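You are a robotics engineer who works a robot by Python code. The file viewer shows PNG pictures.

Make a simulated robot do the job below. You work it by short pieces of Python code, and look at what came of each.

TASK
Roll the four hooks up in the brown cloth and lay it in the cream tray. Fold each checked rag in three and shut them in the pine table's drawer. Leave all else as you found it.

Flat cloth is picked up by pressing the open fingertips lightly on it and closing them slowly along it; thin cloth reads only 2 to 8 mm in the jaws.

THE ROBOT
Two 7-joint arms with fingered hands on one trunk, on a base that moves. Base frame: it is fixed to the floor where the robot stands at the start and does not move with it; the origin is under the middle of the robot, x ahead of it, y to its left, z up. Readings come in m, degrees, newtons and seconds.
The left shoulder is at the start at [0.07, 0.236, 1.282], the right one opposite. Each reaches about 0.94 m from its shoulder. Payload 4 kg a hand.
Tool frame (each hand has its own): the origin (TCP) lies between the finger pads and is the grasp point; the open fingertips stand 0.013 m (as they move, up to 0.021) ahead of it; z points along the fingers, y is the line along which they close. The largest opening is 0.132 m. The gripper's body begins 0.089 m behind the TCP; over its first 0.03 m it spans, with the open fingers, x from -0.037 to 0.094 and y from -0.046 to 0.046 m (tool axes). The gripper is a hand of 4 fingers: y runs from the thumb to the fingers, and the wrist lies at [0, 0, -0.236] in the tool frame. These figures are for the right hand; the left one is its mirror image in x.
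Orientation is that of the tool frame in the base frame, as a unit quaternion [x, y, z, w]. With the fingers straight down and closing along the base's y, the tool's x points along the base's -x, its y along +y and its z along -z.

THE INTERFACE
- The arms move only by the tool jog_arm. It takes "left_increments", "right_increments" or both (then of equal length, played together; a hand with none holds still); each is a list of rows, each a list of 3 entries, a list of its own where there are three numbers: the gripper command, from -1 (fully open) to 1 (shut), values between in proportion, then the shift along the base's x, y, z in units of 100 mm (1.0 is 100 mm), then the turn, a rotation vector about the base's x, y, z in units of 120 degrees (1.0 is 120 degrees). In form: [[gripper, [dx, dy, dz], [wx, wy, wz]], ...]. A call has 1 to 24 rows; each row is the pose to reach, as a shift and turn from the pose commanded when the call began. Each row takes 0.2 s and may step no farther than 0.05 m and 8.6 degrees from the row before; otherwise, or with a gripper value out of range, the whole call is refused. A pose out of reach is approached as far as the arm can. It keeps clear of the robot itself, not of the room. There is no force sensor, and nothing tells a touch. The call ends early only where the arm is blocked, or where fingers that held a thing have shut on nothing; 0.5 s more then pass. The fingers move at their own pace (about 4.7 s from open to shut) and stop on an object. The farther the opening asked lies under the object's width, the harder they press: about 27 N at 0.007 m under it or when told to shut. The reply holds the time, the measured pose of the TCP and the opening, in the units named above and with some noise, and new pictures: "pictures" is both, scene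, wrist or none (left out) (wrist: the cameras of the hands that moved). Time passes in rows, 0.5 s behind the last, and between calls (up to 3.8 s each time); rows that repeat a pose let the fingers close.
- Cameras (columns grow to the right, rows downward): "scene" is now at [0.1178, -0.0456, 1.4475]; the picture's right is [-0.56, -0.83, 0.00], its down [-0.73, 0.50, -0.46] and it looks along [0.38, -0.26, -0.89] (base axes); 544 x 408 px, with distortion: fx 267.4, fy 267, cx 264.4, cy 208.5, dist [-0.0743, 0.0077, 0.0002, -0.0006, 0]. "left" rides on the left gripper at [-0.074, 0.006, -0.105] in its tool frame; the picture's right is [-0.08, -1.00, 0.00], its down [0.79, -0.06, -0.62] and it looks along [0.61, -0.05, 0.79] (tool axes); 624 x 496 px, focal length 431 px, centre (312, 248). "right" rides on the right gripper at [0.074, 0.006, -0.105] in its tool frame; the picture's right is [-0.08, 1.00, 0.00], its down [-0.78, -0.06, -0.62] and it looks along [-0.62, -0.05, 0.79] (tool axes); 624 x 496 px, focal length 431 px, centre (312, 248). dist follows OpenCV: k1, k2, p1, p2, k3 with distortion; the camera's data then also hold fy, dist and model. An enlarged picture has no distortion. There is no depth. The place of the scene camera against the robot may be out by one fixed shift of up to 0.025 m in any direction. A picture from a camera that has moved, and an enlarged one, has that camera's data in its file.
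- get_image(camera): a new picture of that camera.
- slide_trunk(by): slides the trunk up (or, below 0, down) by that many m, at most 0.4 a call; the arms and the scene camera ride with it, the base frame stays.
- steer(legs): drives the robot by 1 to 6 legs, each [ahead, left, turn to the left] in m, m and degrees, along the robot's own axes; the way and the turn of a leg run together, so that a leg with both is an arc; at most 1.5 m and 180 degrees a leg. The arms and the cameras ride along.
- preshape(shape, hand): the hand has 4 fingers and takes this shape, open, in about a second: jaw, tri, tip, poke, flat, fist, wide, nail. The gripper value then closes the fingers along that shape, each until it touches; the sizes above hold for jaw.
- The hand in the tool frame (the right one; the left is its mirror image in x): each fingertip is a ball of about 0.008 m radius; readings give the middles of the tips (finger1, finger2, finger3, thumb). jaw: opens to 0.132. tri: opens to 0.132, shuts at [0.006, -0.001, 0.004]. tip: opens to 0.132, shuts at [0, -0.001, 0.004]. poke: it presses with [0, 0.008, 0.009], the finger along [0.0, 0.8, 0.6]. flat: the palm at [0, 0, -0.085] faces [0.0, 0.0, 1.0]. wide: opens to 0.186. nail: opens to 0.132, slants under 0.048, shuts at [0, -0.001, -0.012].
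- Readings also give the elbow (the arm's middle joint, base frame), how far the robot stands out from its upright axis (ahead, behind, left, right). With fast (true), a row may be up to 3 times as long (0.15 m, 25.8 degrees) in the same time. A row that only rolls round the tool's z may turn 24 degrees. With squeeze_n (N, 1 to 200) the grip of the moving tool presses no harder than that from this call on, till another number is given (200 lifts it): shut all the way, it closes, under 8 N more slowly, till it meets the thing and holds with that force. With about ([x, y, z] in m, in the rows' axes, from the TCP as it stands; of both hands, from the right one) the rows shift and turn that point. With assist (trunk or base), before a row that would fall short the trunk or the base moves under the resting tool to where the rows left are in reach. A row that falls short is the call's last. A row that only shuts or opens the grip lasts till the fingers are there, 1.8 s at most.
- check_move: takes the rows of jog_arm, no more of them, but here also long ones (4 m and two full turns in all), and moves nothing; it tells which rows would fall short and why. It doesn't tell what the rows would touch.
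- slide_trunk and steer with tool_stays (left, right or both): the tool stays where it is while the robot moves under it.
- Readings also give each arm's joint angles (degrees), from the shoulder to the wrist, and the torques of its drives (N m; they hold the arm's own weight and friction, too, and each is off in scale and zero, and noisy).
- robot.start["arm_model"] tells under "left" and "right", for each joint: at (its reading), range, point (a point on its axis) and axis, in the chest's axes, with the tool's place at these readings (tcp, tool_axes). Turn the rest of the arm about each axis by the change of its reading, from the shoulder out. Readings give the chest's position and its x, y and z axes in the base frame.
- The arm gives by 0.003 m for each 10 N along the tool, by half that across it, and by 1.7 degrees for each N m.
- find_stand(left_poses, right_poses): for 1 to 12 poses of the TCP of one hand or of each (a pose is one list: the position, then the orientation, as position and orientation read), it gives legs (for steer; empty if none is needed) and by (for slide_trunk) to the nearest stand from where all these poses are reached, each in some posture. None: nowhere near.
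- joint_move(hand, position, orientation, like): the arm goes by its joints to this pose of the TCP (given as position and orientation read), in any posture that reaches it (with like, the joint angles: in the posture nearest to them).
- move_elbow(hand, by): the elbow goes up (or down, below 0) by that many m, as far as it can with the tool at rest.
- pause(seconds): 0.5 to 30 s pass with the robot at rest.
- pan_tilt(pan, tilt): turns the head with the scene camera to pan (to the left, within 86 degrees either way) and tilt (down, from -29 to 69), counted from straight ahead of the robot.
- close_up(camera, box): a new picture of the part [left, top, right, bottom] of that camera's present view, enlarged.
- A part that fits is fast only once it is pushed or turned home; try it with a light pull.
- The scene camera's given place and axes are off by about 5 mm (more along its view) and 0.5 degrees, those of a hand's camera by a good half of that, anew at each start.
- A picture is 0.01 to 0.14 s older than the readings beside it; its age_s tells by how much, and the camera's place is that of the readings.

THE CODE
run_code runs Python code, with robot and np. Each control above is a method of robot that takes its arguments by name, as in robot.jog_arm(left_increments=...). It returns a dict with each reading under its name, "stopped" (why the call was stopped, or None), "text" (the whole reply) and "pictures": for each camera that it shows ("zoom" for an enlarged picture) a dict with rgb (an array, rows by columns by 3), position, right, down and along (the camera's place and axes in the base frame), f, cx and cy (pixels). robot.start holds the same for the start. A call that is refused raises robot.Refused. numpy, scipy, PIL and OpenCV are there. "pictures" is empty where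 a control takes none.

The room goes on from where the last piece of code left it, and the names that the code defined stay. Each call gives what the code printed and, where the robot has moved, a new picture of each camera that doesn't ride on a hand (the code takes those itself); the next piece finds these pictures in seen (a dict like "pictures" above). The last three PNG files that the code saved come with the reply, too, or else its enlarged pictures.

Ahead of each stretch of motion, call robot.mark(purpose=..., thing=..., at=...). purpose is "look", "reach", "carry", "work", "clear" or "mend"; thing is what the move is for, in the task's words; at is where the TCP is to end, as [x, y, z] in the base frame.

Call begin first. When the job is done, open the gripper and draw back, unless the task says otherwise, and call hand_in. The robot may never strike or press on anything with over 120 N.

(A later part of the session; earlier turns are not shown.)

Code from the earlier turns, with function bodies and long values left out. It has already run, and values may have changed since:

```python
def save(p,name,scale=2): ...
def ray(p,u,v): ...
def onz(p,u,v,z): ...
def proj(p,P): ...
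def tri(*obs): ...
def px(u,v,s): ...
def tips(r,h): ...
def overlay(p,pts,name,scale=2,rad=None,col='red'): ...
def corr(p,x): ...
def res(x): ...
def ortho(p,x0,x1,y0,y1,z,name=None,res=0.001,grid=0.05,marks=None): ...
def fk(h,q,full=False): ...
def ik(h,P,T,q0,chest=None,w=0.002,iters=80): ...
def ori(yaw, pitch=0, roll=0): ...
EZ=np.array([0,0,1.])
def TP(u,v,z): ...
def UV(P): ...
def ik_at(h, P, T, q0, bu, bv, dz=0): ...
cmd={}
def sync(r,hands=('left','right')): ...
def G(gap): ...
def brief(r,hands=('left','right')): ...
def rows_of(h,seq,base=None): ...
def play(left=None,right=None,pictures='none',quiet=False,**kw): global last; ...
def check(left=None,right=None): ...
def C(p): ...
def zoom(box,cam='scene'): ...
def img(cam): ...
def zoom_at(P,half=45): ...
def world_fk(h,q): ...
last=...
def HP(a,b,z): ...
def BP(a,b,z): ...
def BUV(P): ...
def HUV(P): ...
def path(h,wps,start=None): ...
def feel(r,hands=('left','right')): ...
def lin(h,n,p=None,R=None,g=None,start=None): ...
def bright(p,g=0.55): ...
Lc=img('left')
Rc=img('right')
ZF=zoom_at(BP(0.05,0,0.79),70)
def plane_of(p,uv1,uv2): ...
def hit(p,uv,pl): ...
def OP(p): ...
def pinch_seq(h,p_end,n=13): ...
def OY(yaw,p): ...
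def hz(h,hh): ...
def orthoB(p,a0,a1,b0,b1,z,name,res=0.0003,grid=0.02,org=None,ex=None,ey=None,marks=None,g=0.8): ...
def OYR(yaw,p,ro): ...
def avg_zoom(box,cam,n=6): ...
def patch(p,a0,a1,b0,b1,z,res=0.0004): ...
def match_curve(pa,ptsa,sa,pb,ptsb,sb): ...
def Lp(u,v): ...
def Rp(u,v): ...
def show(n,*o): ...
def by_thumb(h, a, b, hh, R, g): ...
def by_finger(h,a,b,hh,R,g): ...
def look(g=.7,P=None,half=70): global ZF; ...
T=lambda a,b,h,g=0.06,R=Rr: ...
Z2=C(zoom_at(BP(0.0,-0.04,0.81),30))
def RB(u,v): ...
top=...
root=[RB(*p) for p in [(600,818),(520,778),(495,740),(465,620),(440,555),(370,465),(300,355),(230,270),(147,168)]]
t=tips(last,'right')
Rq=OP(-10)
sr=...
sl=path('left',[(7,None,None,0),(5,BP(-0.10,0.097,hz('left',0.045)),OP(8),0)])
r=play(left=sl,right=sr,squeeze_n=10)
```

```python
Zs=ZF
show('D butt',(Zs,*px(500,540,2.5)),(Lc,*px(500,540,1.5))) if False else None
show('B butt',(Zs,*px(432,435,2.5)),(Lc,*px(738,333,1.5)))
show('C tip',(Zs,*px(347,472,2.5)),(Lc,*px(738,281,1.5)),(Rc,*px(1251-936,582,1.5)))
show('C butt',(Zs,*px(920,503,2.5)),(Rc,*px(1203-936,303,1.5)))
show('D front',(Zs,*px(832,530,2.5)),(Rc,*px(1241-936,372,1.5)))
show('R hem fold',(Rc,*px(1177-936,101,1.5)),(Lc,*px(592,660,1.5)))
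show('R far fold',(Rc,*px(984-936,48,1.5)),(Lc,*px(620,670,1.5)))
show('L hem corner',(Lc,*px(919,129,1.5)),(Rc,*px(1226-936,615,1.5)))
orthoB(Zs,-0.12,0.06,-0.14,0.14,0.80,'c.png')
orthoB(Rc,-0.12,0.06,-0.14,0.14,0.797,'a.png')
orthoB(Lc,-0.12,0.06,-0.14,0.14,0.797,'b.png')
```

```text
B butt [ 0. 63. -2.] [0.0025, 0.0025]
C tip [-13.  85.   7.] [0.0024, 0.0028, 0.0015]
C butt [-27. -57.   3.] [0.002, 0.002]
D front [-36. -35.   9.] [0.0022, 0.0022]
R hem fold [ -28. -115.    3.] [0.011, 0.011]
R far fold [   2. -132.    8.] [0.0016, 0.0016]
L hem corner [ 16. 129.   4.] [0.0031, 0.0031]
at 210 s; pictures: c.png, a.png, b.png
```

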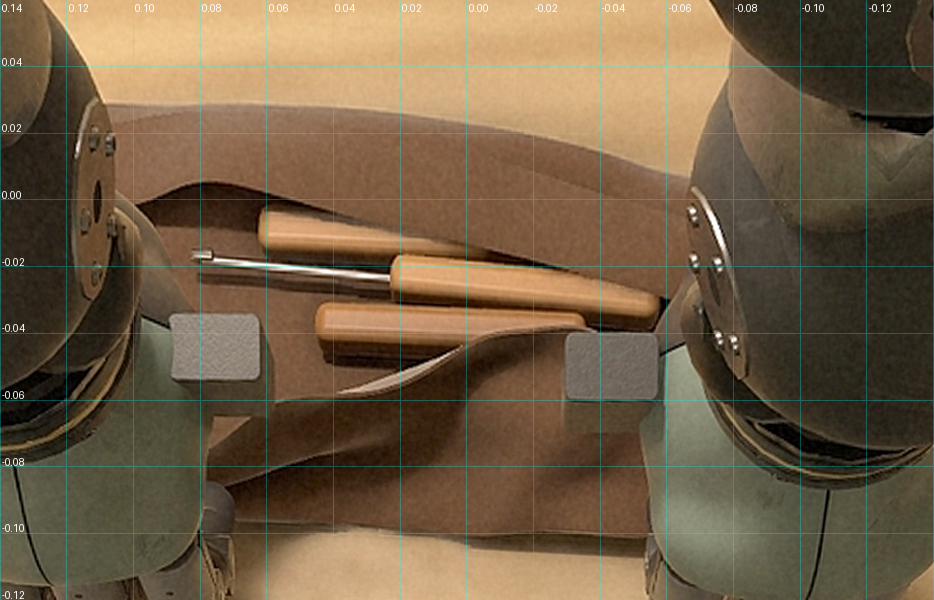

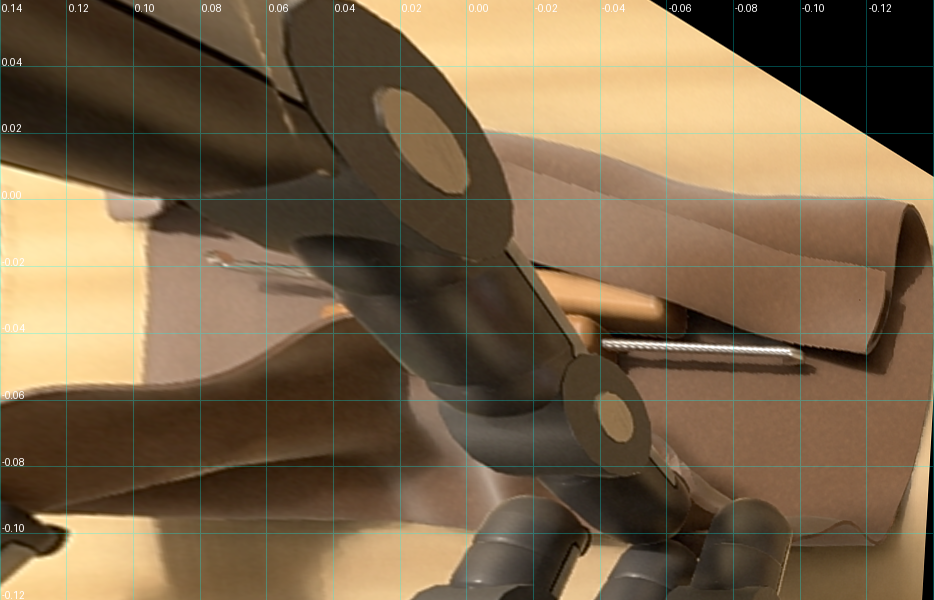

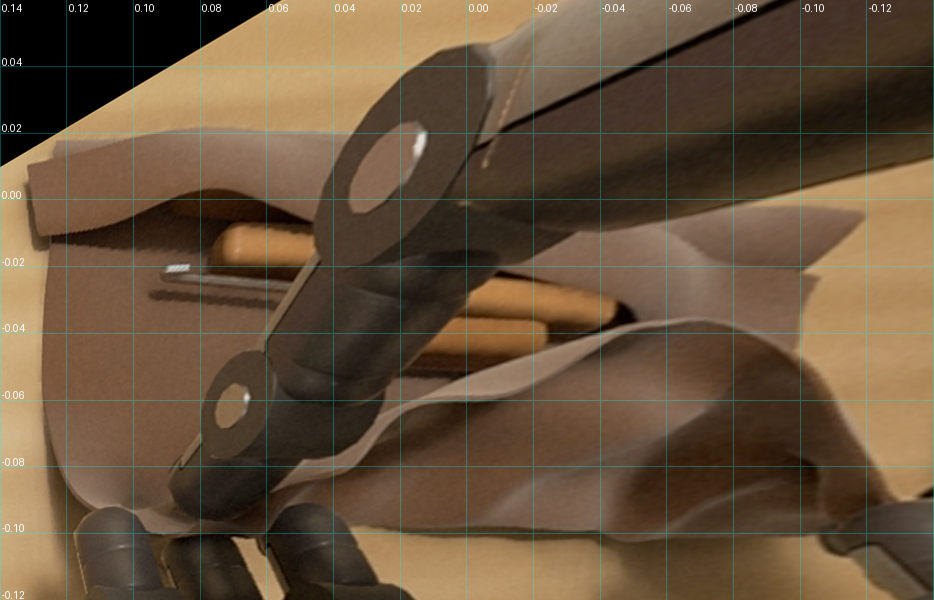

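```python
robot.mark(purpose='mend',thing='outer flap of the brown cloth',at=BP(-0.165,-0.103,hz('right',0.014)).tolist())
sl=path('left',[(4,BP(-0.135,0.108,hz('left',0.028)),OP(8),0),(4,BP(-0.168,0.112,hz('left',0.0135)),OP(8),0)])
sr=path('right',[(4,BP(-0.138,-0.097,hz('right',0.030)),OP(8),0),(4,BP(-0.166,-0.101,hz('right',0.0135)),OP(8),0)])
check(left=sl,right=sr)
print(UV(BP(-0.168,0.112,0)),UV(BP(-0.166,-0.101,0)))
```

```text
every row is in reach
left fingertips at the last pose, as now bent (base frame): [[0.427, 0.137, 0.795], [0.42, 0.115, 0.792], [0.422, 0.092, 0.795], [0.437, 0.113, 0.799]]
right fingertips at the last pose, as now bent (base frame): [[0.399, -0.12, 0.799], [0.395, -0.096, 0.794], [0.405, -0.074, 0.8], [0.409, -0.098, 0.802]]
[0.4159 0.1554 0.    ] [ 0.412  -0.0576  0.    ]
at 210 s; pictures: scene
```

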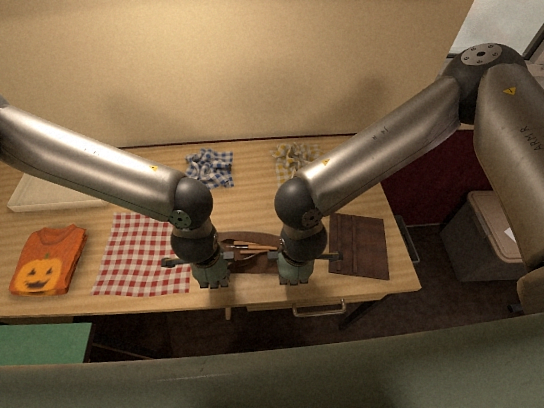

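```python
r=play(left=sl,right=sr,squeeze_n=10)
look(.6,BP(-0.07,0,0.80),60)
```

```text
NOTE ["left joints allow a turn about the tool's z of: [190.0, -160.0]", "right joints allow a turn about the tool's z of: [150.0, -200.0]"]
l uvz [0.4164 0.155  0.7986] err [ 0.4 -0.4  0.1] gap 0.0067 q [87, 22, -128, 133, -64, -35, 14]
r uvz [ 0.4122 -0.0568  0.8031] err [0.3 0.7 0.1] gap 0.0 q [87, 14, -125, 131, -67, -32, 26]
at 212 s; pictures: scene, a.png, c.png
```

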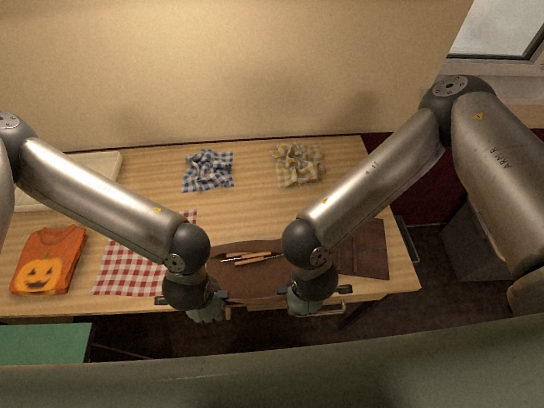

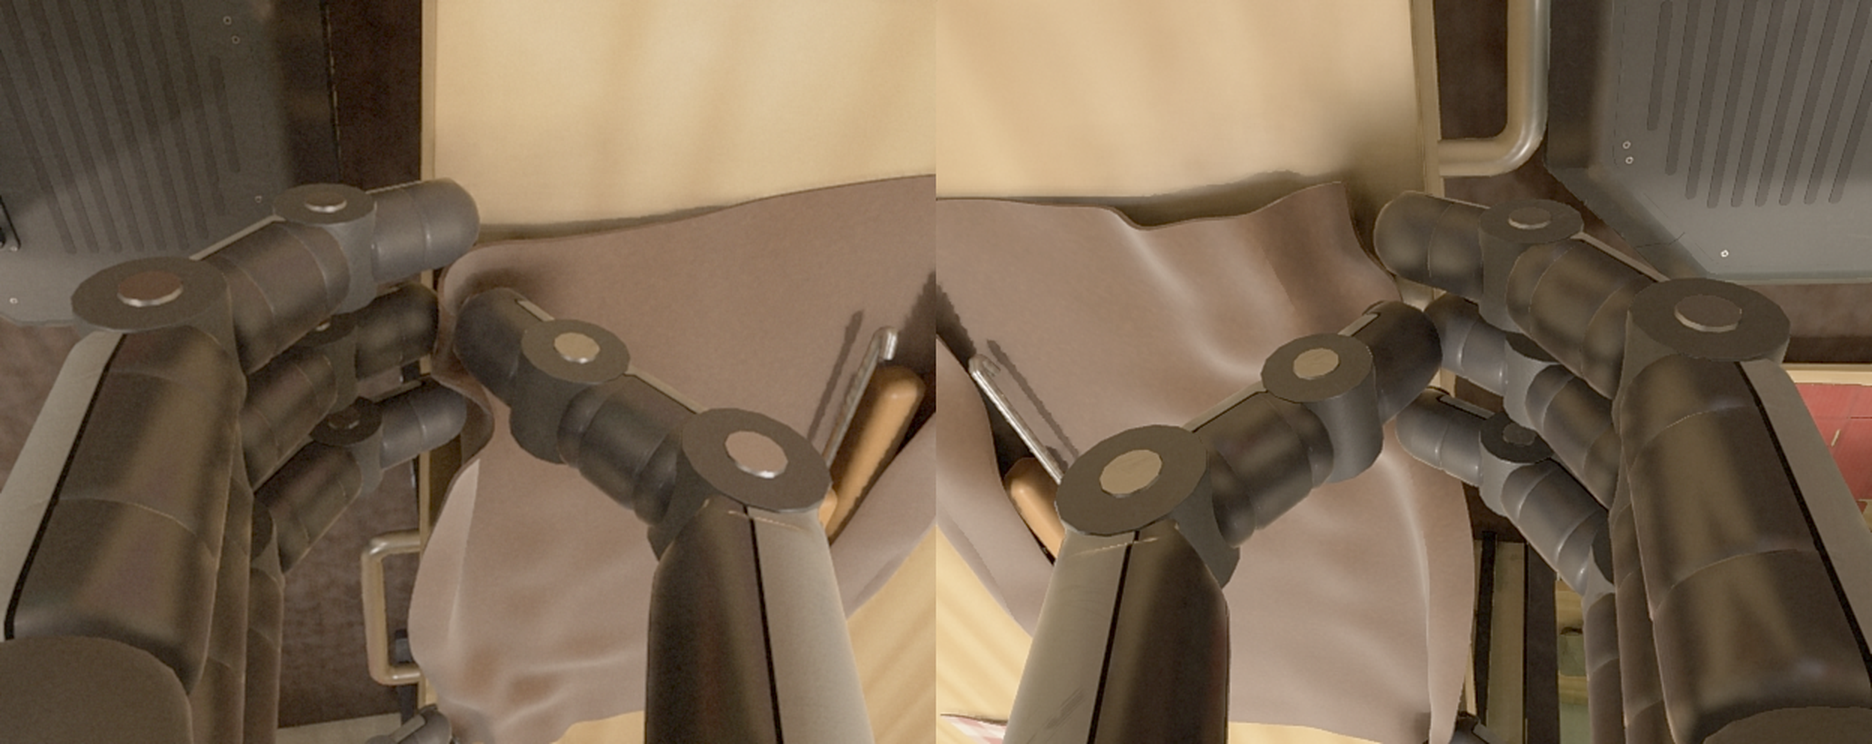

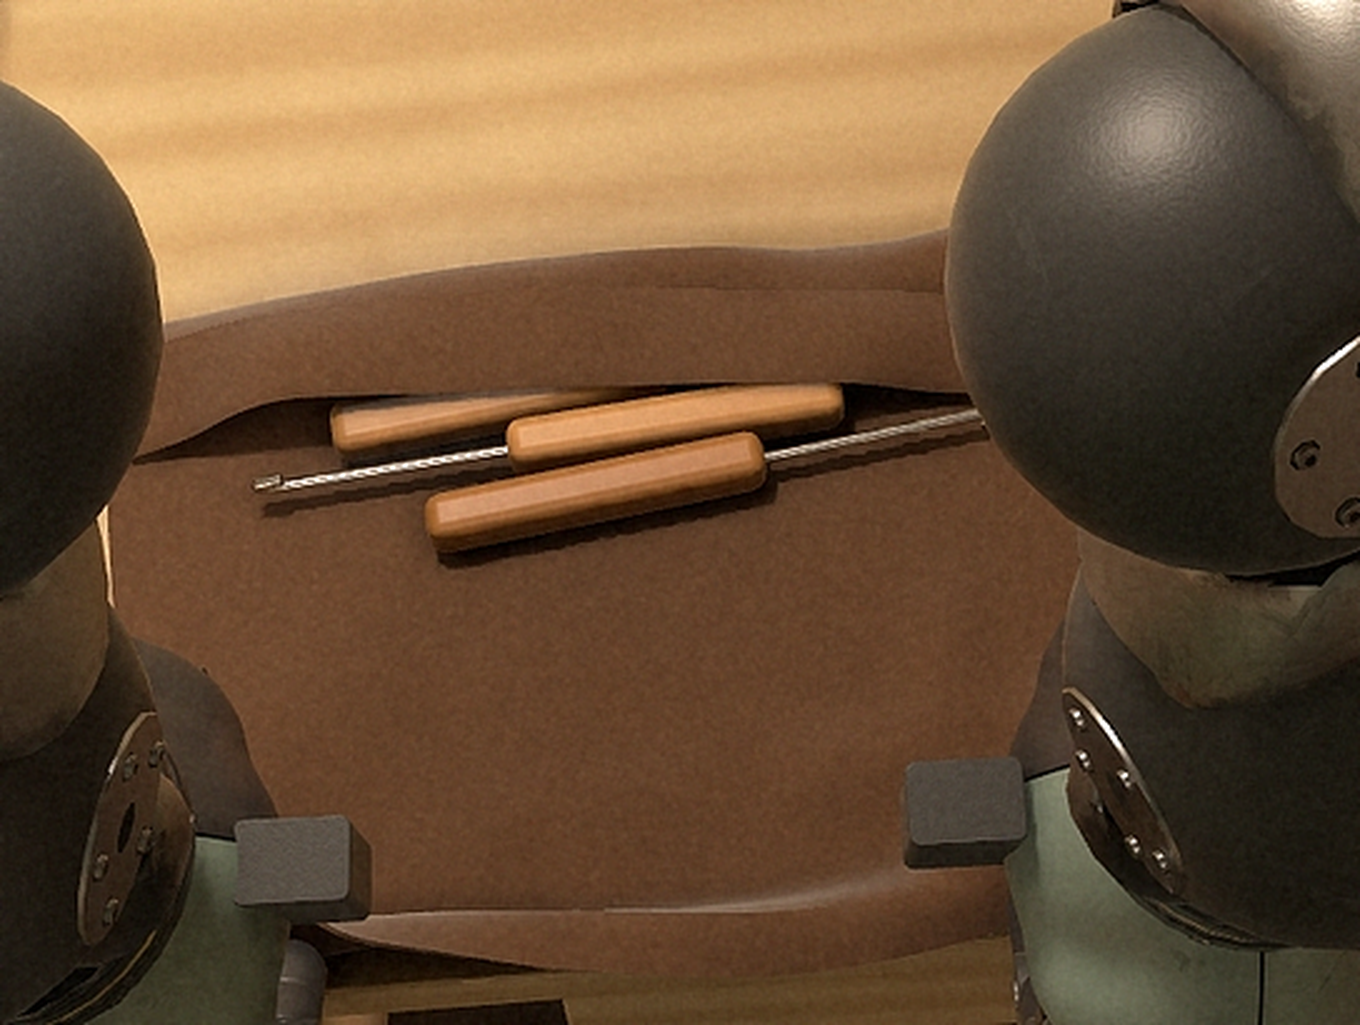

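```python
sl=path('left',[(3,BP(-0.182,0.112,hz('left',0.0135)),OP(3),0)])
sr=path('right',[(3,BP(-0.192,-0.101,hz('right',0.0135)),OP(3),0)])
sl+=path('left',[(4,BP(-0.186,0.112,hz('left',0.0135)),OP(0),0.022),(3,BP(-0.19,0.11,hz('left',0.05)),OP(0),0.022),(7,BP(-0.03,0.075,hz('left',0.07)),OP(0),0.016)],start=sl[-1])
sr+=path('right',[(4,BP(-0.196,-0.101,hz('right',0.0135)),OP(0),0.022),(3,BP(-0.20,-0.10,hz('right',0.05)),OP(0),0.022),(7,BP(-0.03,-0.075,hz('right',0.07)),OP(0),0.016)],start=sr[-1])
robot.mark(purpose='mend',thing='folded-back inner edge of the brown cloth',at=BP(-0.03,0.075,hz('left',0.07)).tolist())
r=play(left=sl,right=sr,squeeze_n=10)
look(.6,BP(-0.07,0,0.80),60)
```

```text
NOTE ["left joints allow a turn about the tool's z of: [180.0, -180.0]", "right joints allow a turn about the tool's z of: [170.0, -180.0]"]
l uvz [0.5534 0.1143 0.8556] err [ 0.5 -0.2  0.6] gap 0.0165 q [96, 21, -118, 109, -64, -3, -5]
r uvz [ 0.5491 -0.0349  0.8596] err [0.5 0.5 0.1] gap 0.0165 q [96, 19, -117, 109, -65, -3, 0]
at 216 s; pictures: scene, a.png, c.png
```

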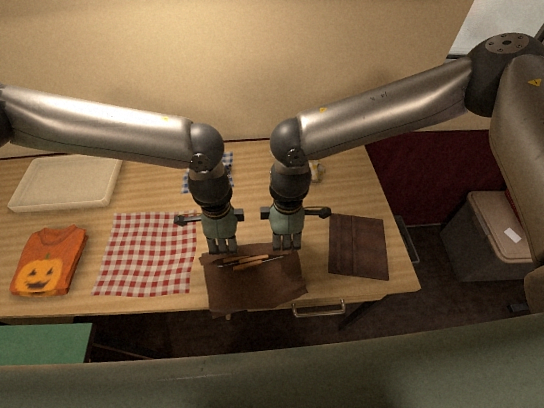

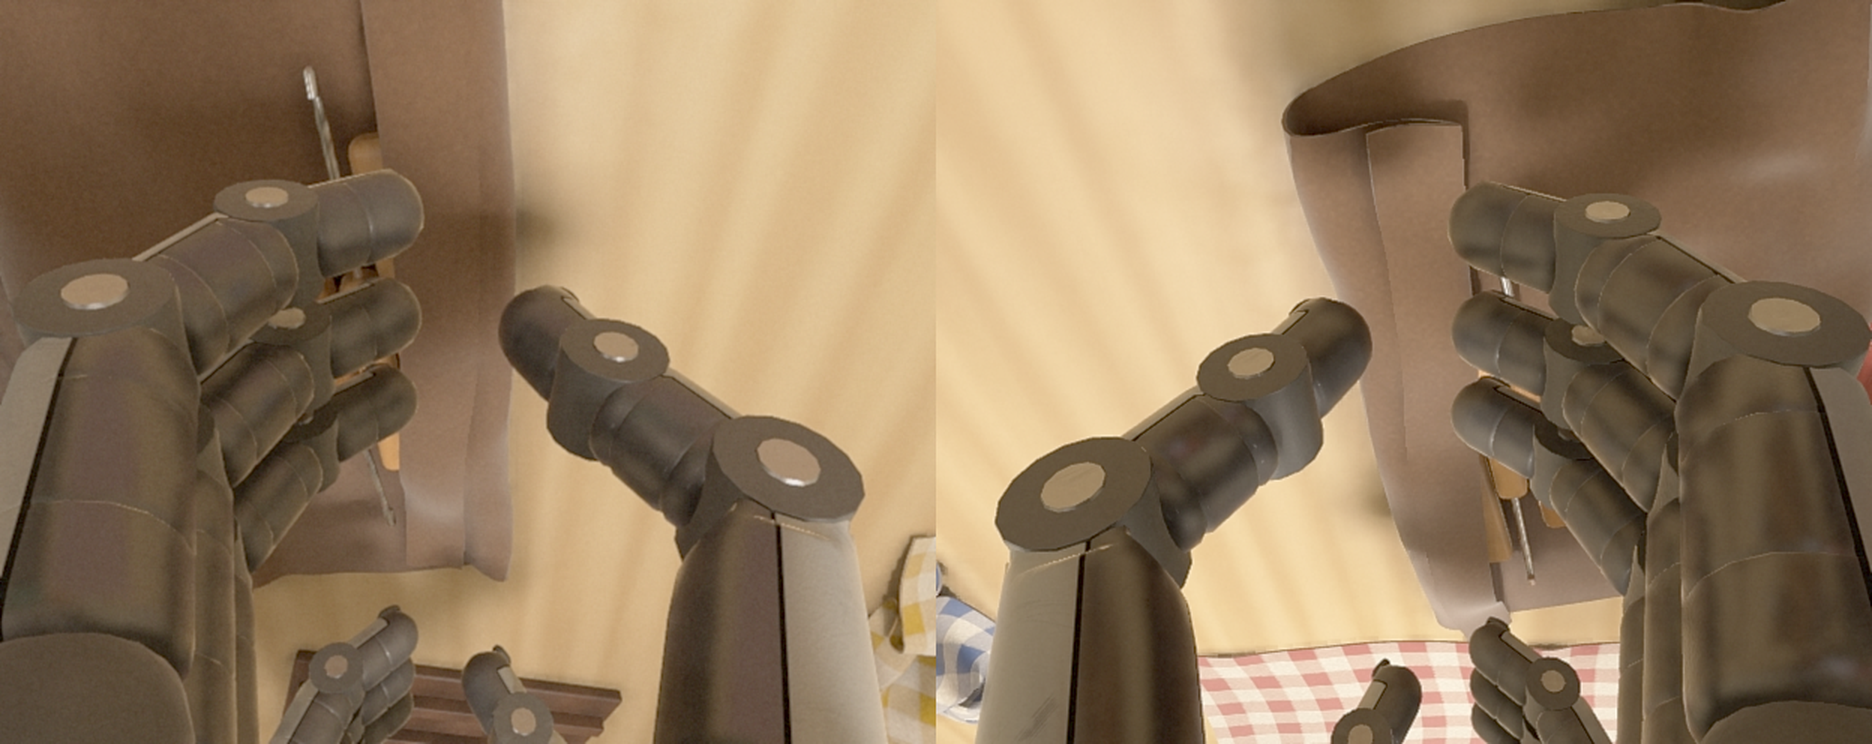

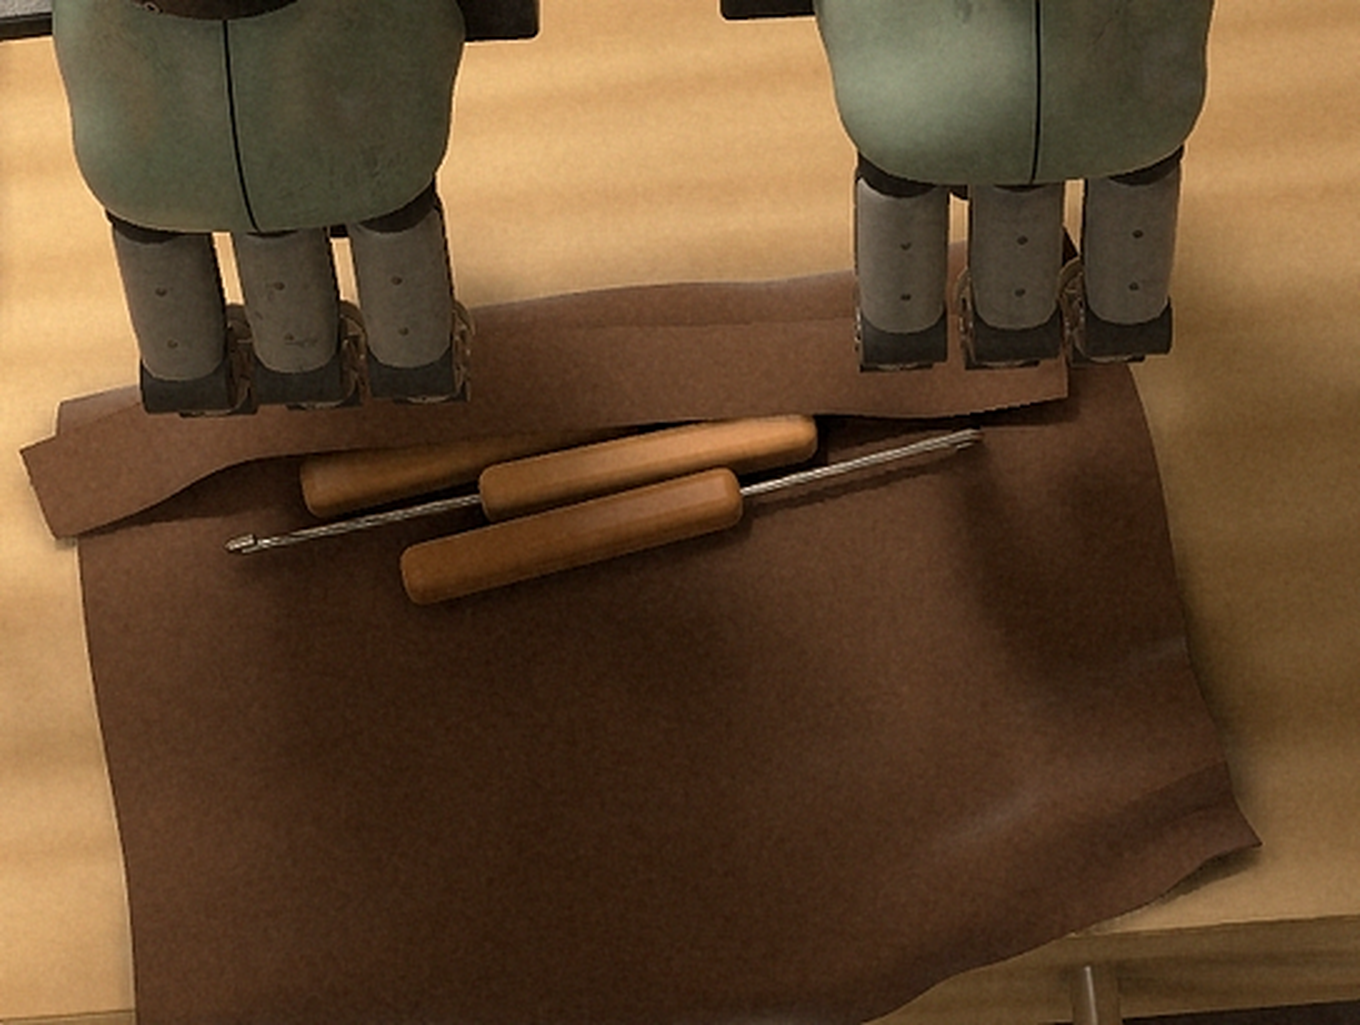

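```python
Zs=C(zoom_at(BP(-0.10,0,0.79),62))
orthoB(Zs,-0.22,0.04,-0.15,0.15,0.797,'c.png')
orthoB(Rc,-0.14,0.04,-0.15,0.15,0.797,'a.png')
orthoB(Lc,-0.14,0.04,-0.15,0.15,0.797,'b.png')
show('R hem fold',(Rc,*px(1461-936,125,1.5)),(Lc,*px(407,566,1.5)),(ZF,*px(1066,397,2.5)))
show('R hem edge',(Rc,*px(1366-936,133,1.5)),(Lc,*px(467,565,1.5)))
show('R far fold',(Rc,*px(1283-936,120,1.5)),(Lc,*px(508,579,1.5)))
show('D tip',(Lc,*px(393,523,1.5)),(ZF,*px(980,436,2.5)))
show('C tip',(Lc,*px(308,68,1.5)),(ZF,*px(226,545,2.5)),(Rc,*px(1533-936,585,1.5)))
```

```text
R hem fold [-44. -94.   8.] [0.0024, 0.0016, 0.0016]
R hem edge [-19. -93.   6.] [0.0023, 0.0023]
R far fold [  1. -98.   8.] [0.0011, 0.0011]
D tip [-49. -73.   1.] [0.0008, 0.0008]
C tip [-71. 108.  13.] [0.0023, 0.001, 0.0022]
at 216 s; pictures: c.png, a.png, b.png
```

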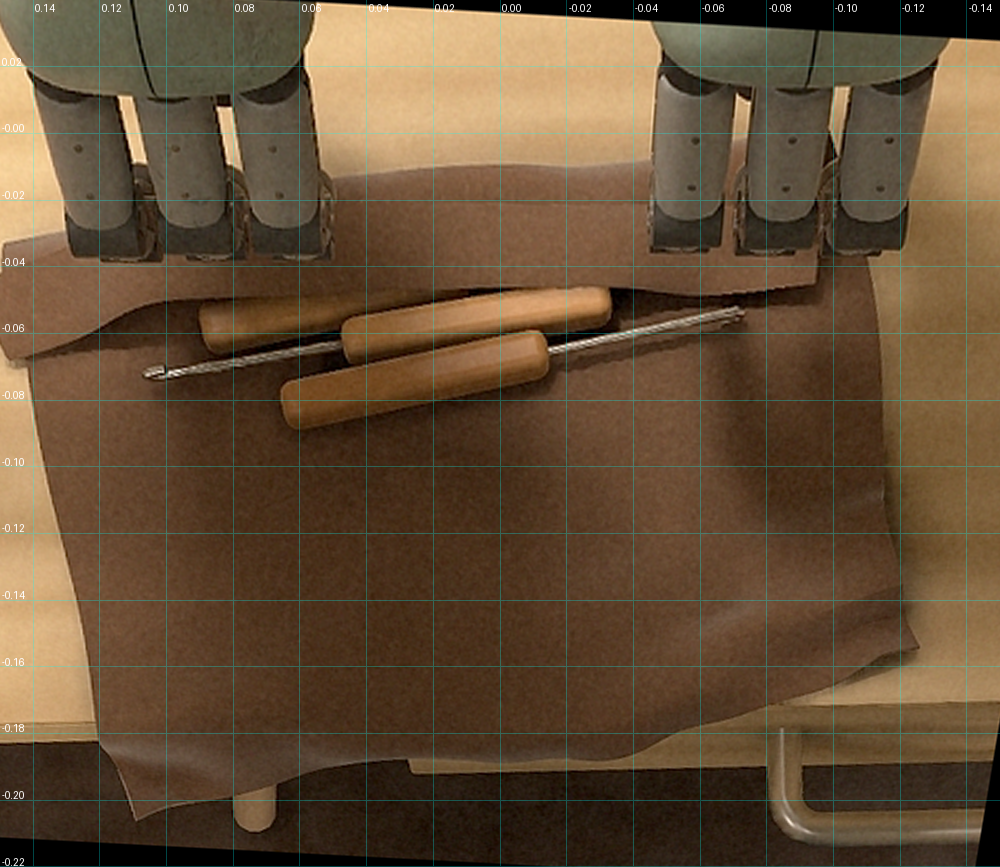

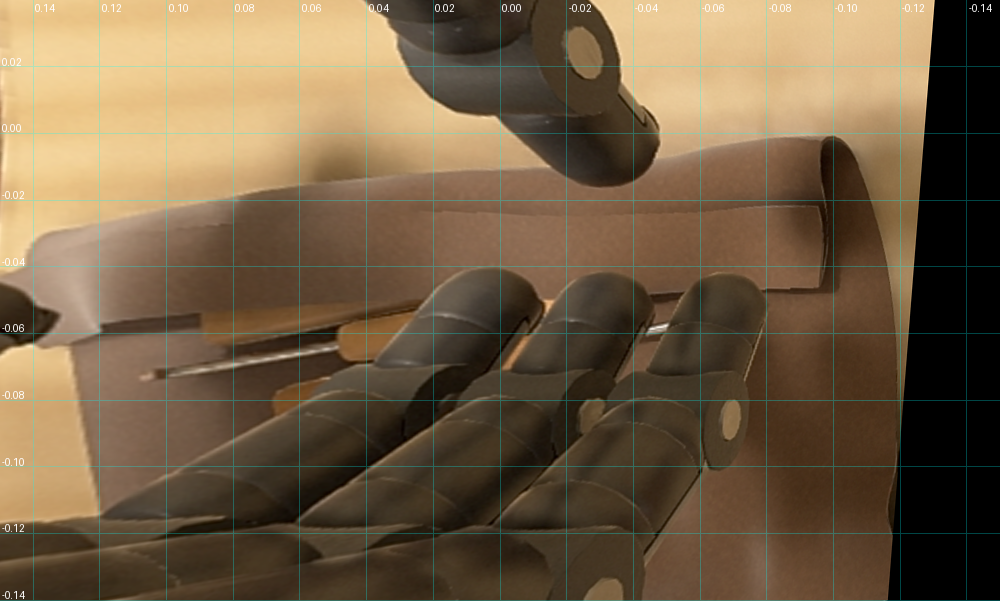

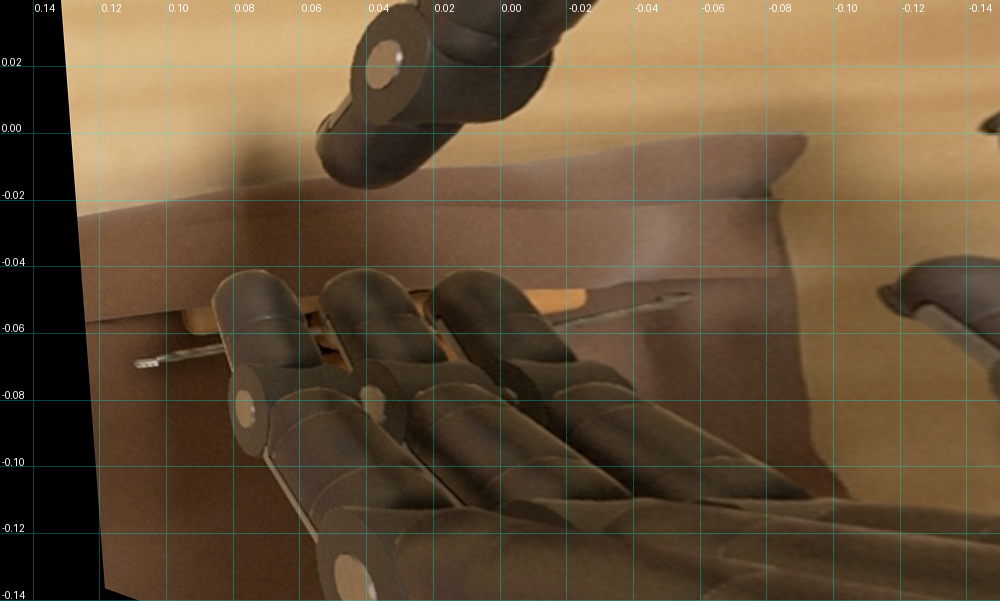

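```python
robot.mark(purpose='work',thing='inner edge of the brown cloth',at=BP(-0.07,0.083,hz('left',0.03)).tolist())
Rs=OP(16);g=0.016
FL=lambda a,b,h:by_finger('left',a,b,h,Rs,g)
FR=lambda a,b,h:by_finger('right',a,b,h,Rs,g)
sl=path('left',[(4,FL(-0.030,0.083,0.042),Rs,g),(3,FL(-0.030,0.083,0.0245),Rs,g)])
sr=path('right',[(4,FR(-0.027,-0.068,0.035),Rs,g),(3,FR(-0.027,-0.068,0.0135),Rs,g)])
r=play(left=sl+[sl[-1]],right=sr+[sr[-1]],squeeze_n=10)
feel(r);look(.6)
```

```text
NOTE ["left joints allow a turn about the tool's z of: [180.0, -180.0]", "right joints allow a turn about the tool's z of: [170.0, -190.0]"]
l uvz [0.5674 0.1219 0.8138] err [ 0.4 -0.3  0.1] gap 0.0163 q [92, 20, -124, 114, -58, -27, -1]
r uvz [ 0.5665 -0.0284  0.8068] err [ 0.7  0.5 -0.4] gap 0.0165 q [91, 14, -123, 111, -60, -26, 6]
l tq [17.19, 1.17, 7.21, 1.65, -0.17, -0.52, -0.16] tips [[16.2, 5.0], [15.7, 5.0], [15.4, 5.7], [-17.1, 3.0]]
r tq [21.2, 0.82, 7.53, 0.29, -0.05, -0.36, -0.04] tips [[16.0, 5.1], [15.7, 5.4], [14.1, 5.5], [-17.1, 3.1]]
at 218 s; pictures: scene, a.png
```

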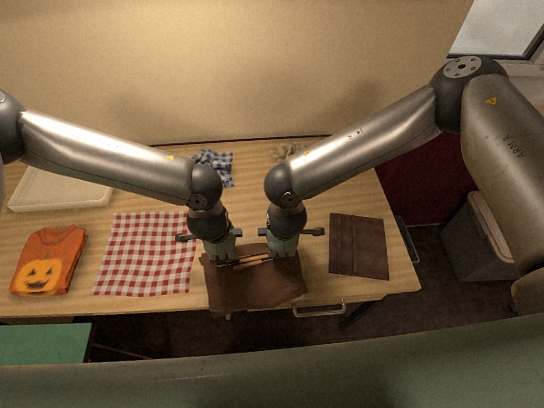

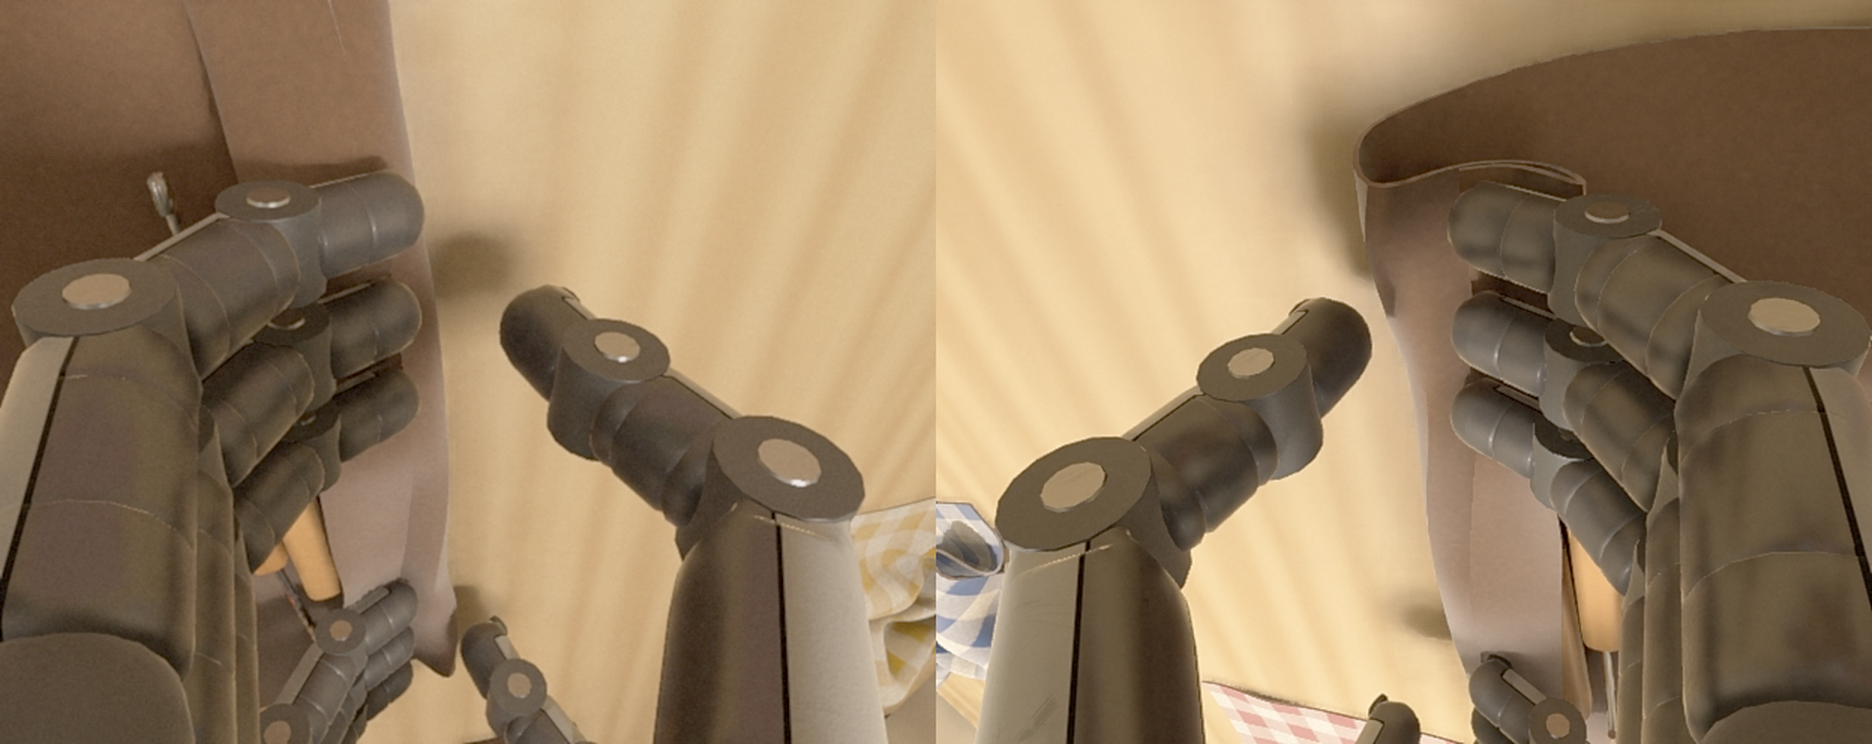

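```python
sl=lin('left',1,FL(-0.031,0.083,0.023))+[];sl+=lin('left',5,FL(-0.056,0.082,0.023),start=sl[-1])
sr=lin('right',1,FR(-0.028,-0.068,0.0115));sr+=lin('right',5,FR(-0.053,-0.068,0.0115),start=sr[-1])
r=play(left=sl,right=sr,squeeze_n=10)
feel(r);look(.6,BP(-0.07,0.02,0.80),60)
```

```text
NOTE ["left joints allow a turn about the tool's z of: [180.0, -180.0]", "right joints allow a turn about the tool's z of: [170.0, -190.0]"]
l uvz [0.5413 0.1216 0.8124] err [ 0.3 -0.3  0.2] gap 0.0165 q [91, 20, -124, 118, -60, -30, 3]
r uvz [ 0.5403 -0.0279  0.8055] err [0.5 0.2 0.3] gap 0.0168 q [90, 13, -123, 114, -62, -28, 11]
l tq [15.61, 1.22, 6.33, 1.82, -0.37, -0.15, -0.15] tips [[16.2, 5.0], [14.8, 4.8], [15.0, 5.0], [-17.1, 3.0]]
r tq [19.86, -0.51, 7.45, 0.58, -0.13, 0.0, -0.01] tips [[16.0, 5.1], [15.7, 5.4], [14.1, 5.5], [-17.1, 3.1]]
at 220 s; pictures: scene, a.png, c.png
```

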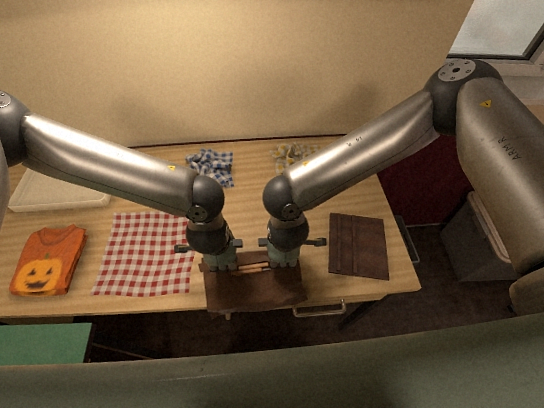

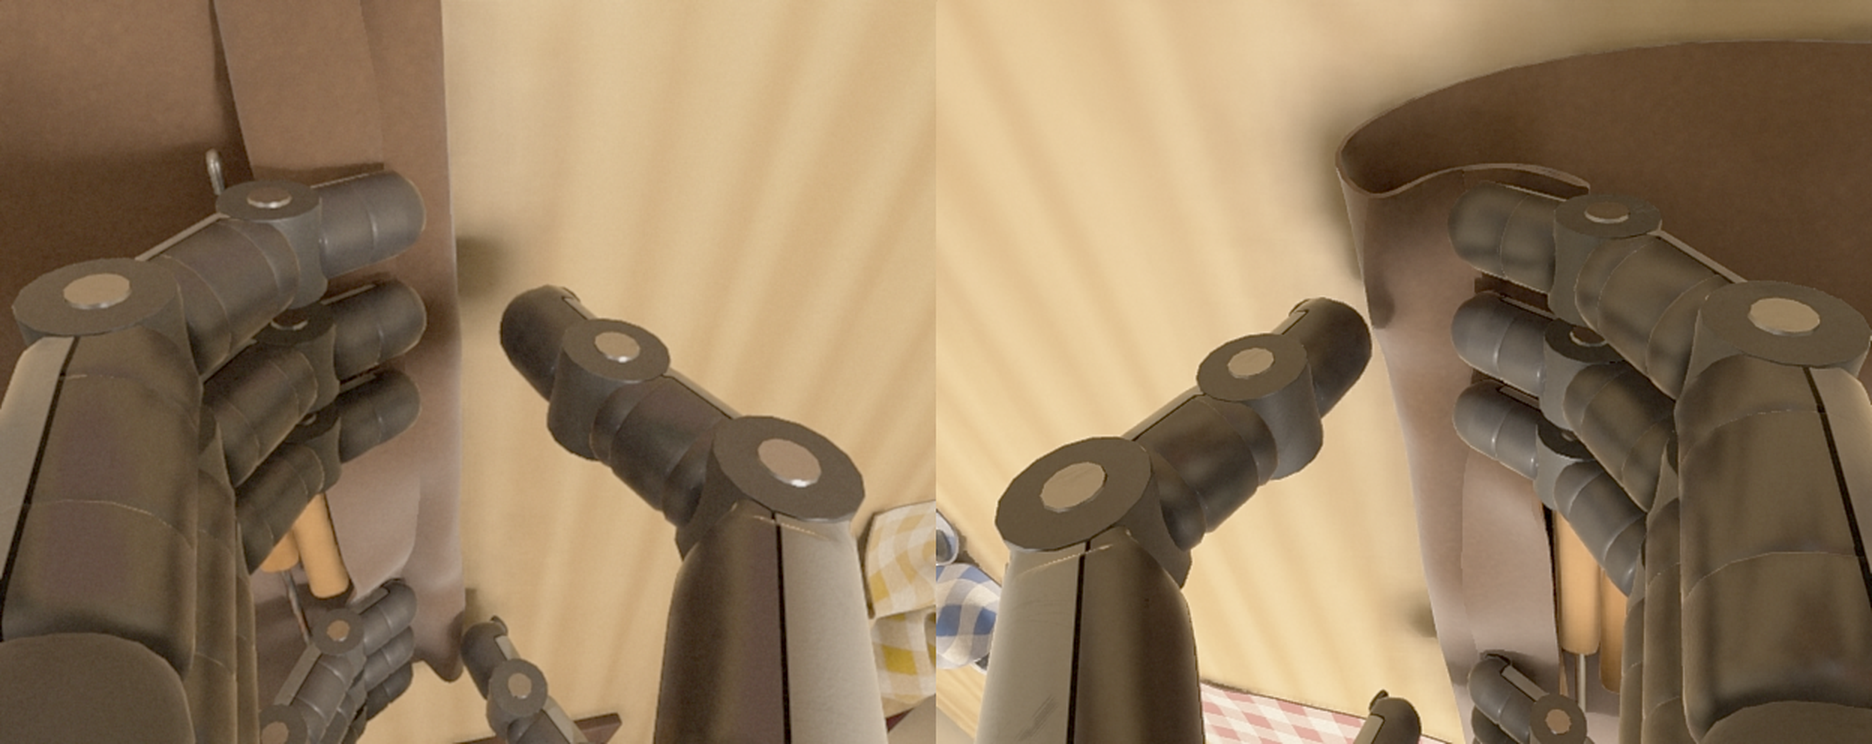

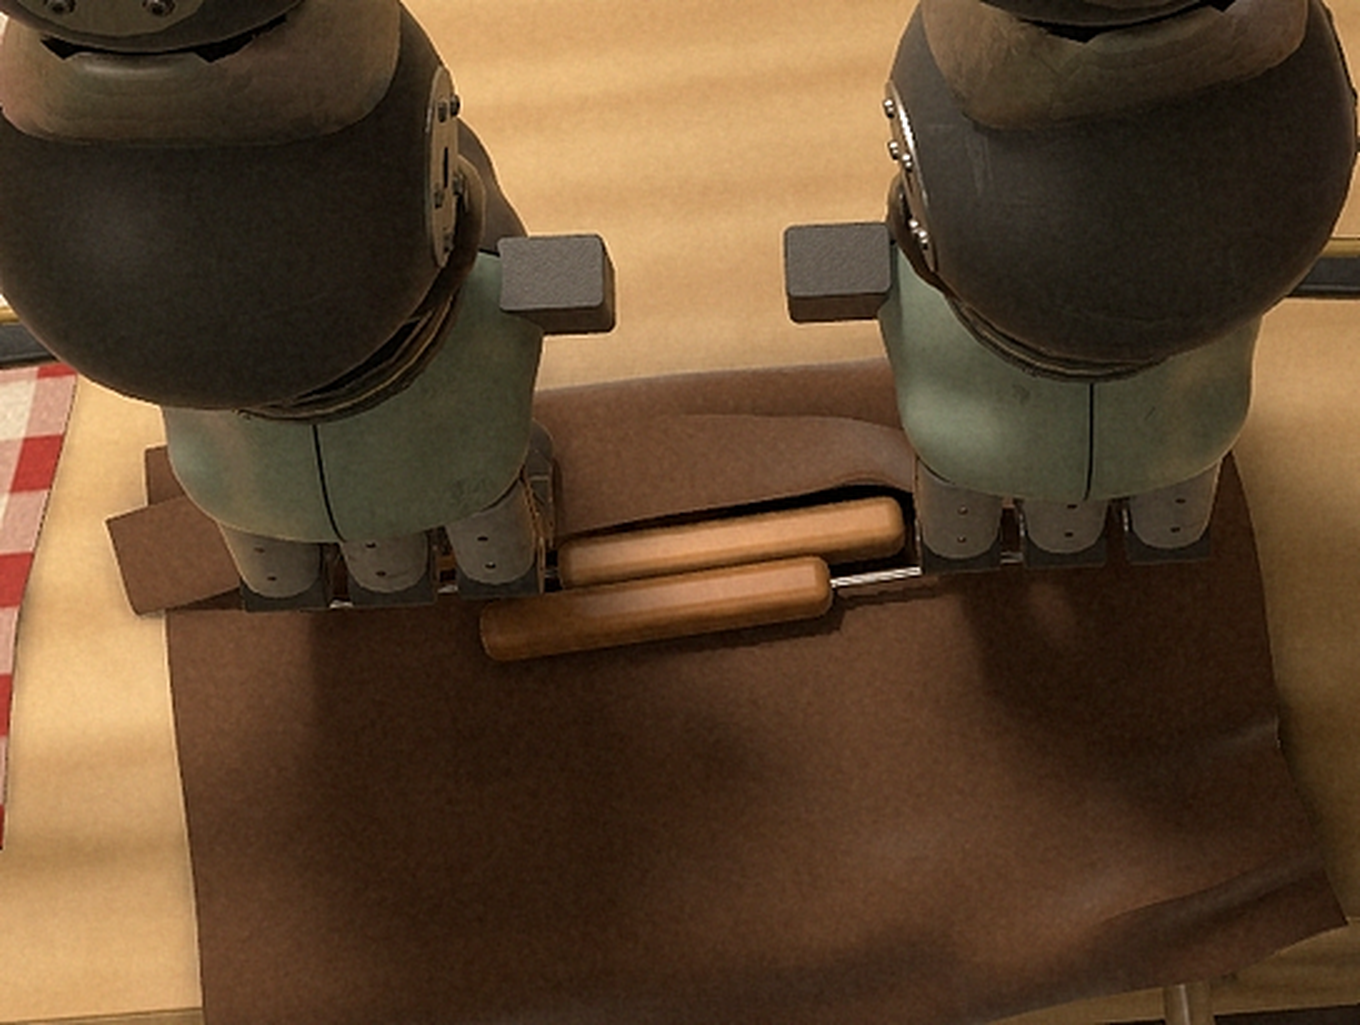

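```python
robot.mark(purpose='mend',thing='folded-back inner edge of the brown cloth',at=BP(-0.05,-0.005,hz('right',0.05)).tolist())
sl=path('left',[(2,cmd['left'][0]+EZ*0.015,Rs,g),(6,BP(-0.04,0.155,hz('left',0.06)),OP(0),0.035)])
sr=path('right',[(2,cmd['right'][0]+EZ*0.022,Rs,g),(6,BP(-0.045,-0.005,hz('right',0.05)),OP(0),0.035)])
r=play(left=sl,right=sr,squeeze_n=10)
look(.6,BP(-0.07,0.02,0.80),50)
```

```text
NOTE ["left joints allow a turn about the tool's z of: [160.0, -190.0]", "right joints allow a turn about the tool's z of: [170.0, -190.0]"]
l uvz [0.5457 0.1951 0.8451] err [0.6 0.2 0.1] gap 0.0357 q [98, 33, -123, 115, -61, -6, -13]
r uvz [0.5357 0.0362 0.8397] err [0.3 1.2 0.2] gap 0.035 q [92, 7, -115, 102, -66, -3, 6]
at 222 s; pictures: scene, a.png, c.png
```

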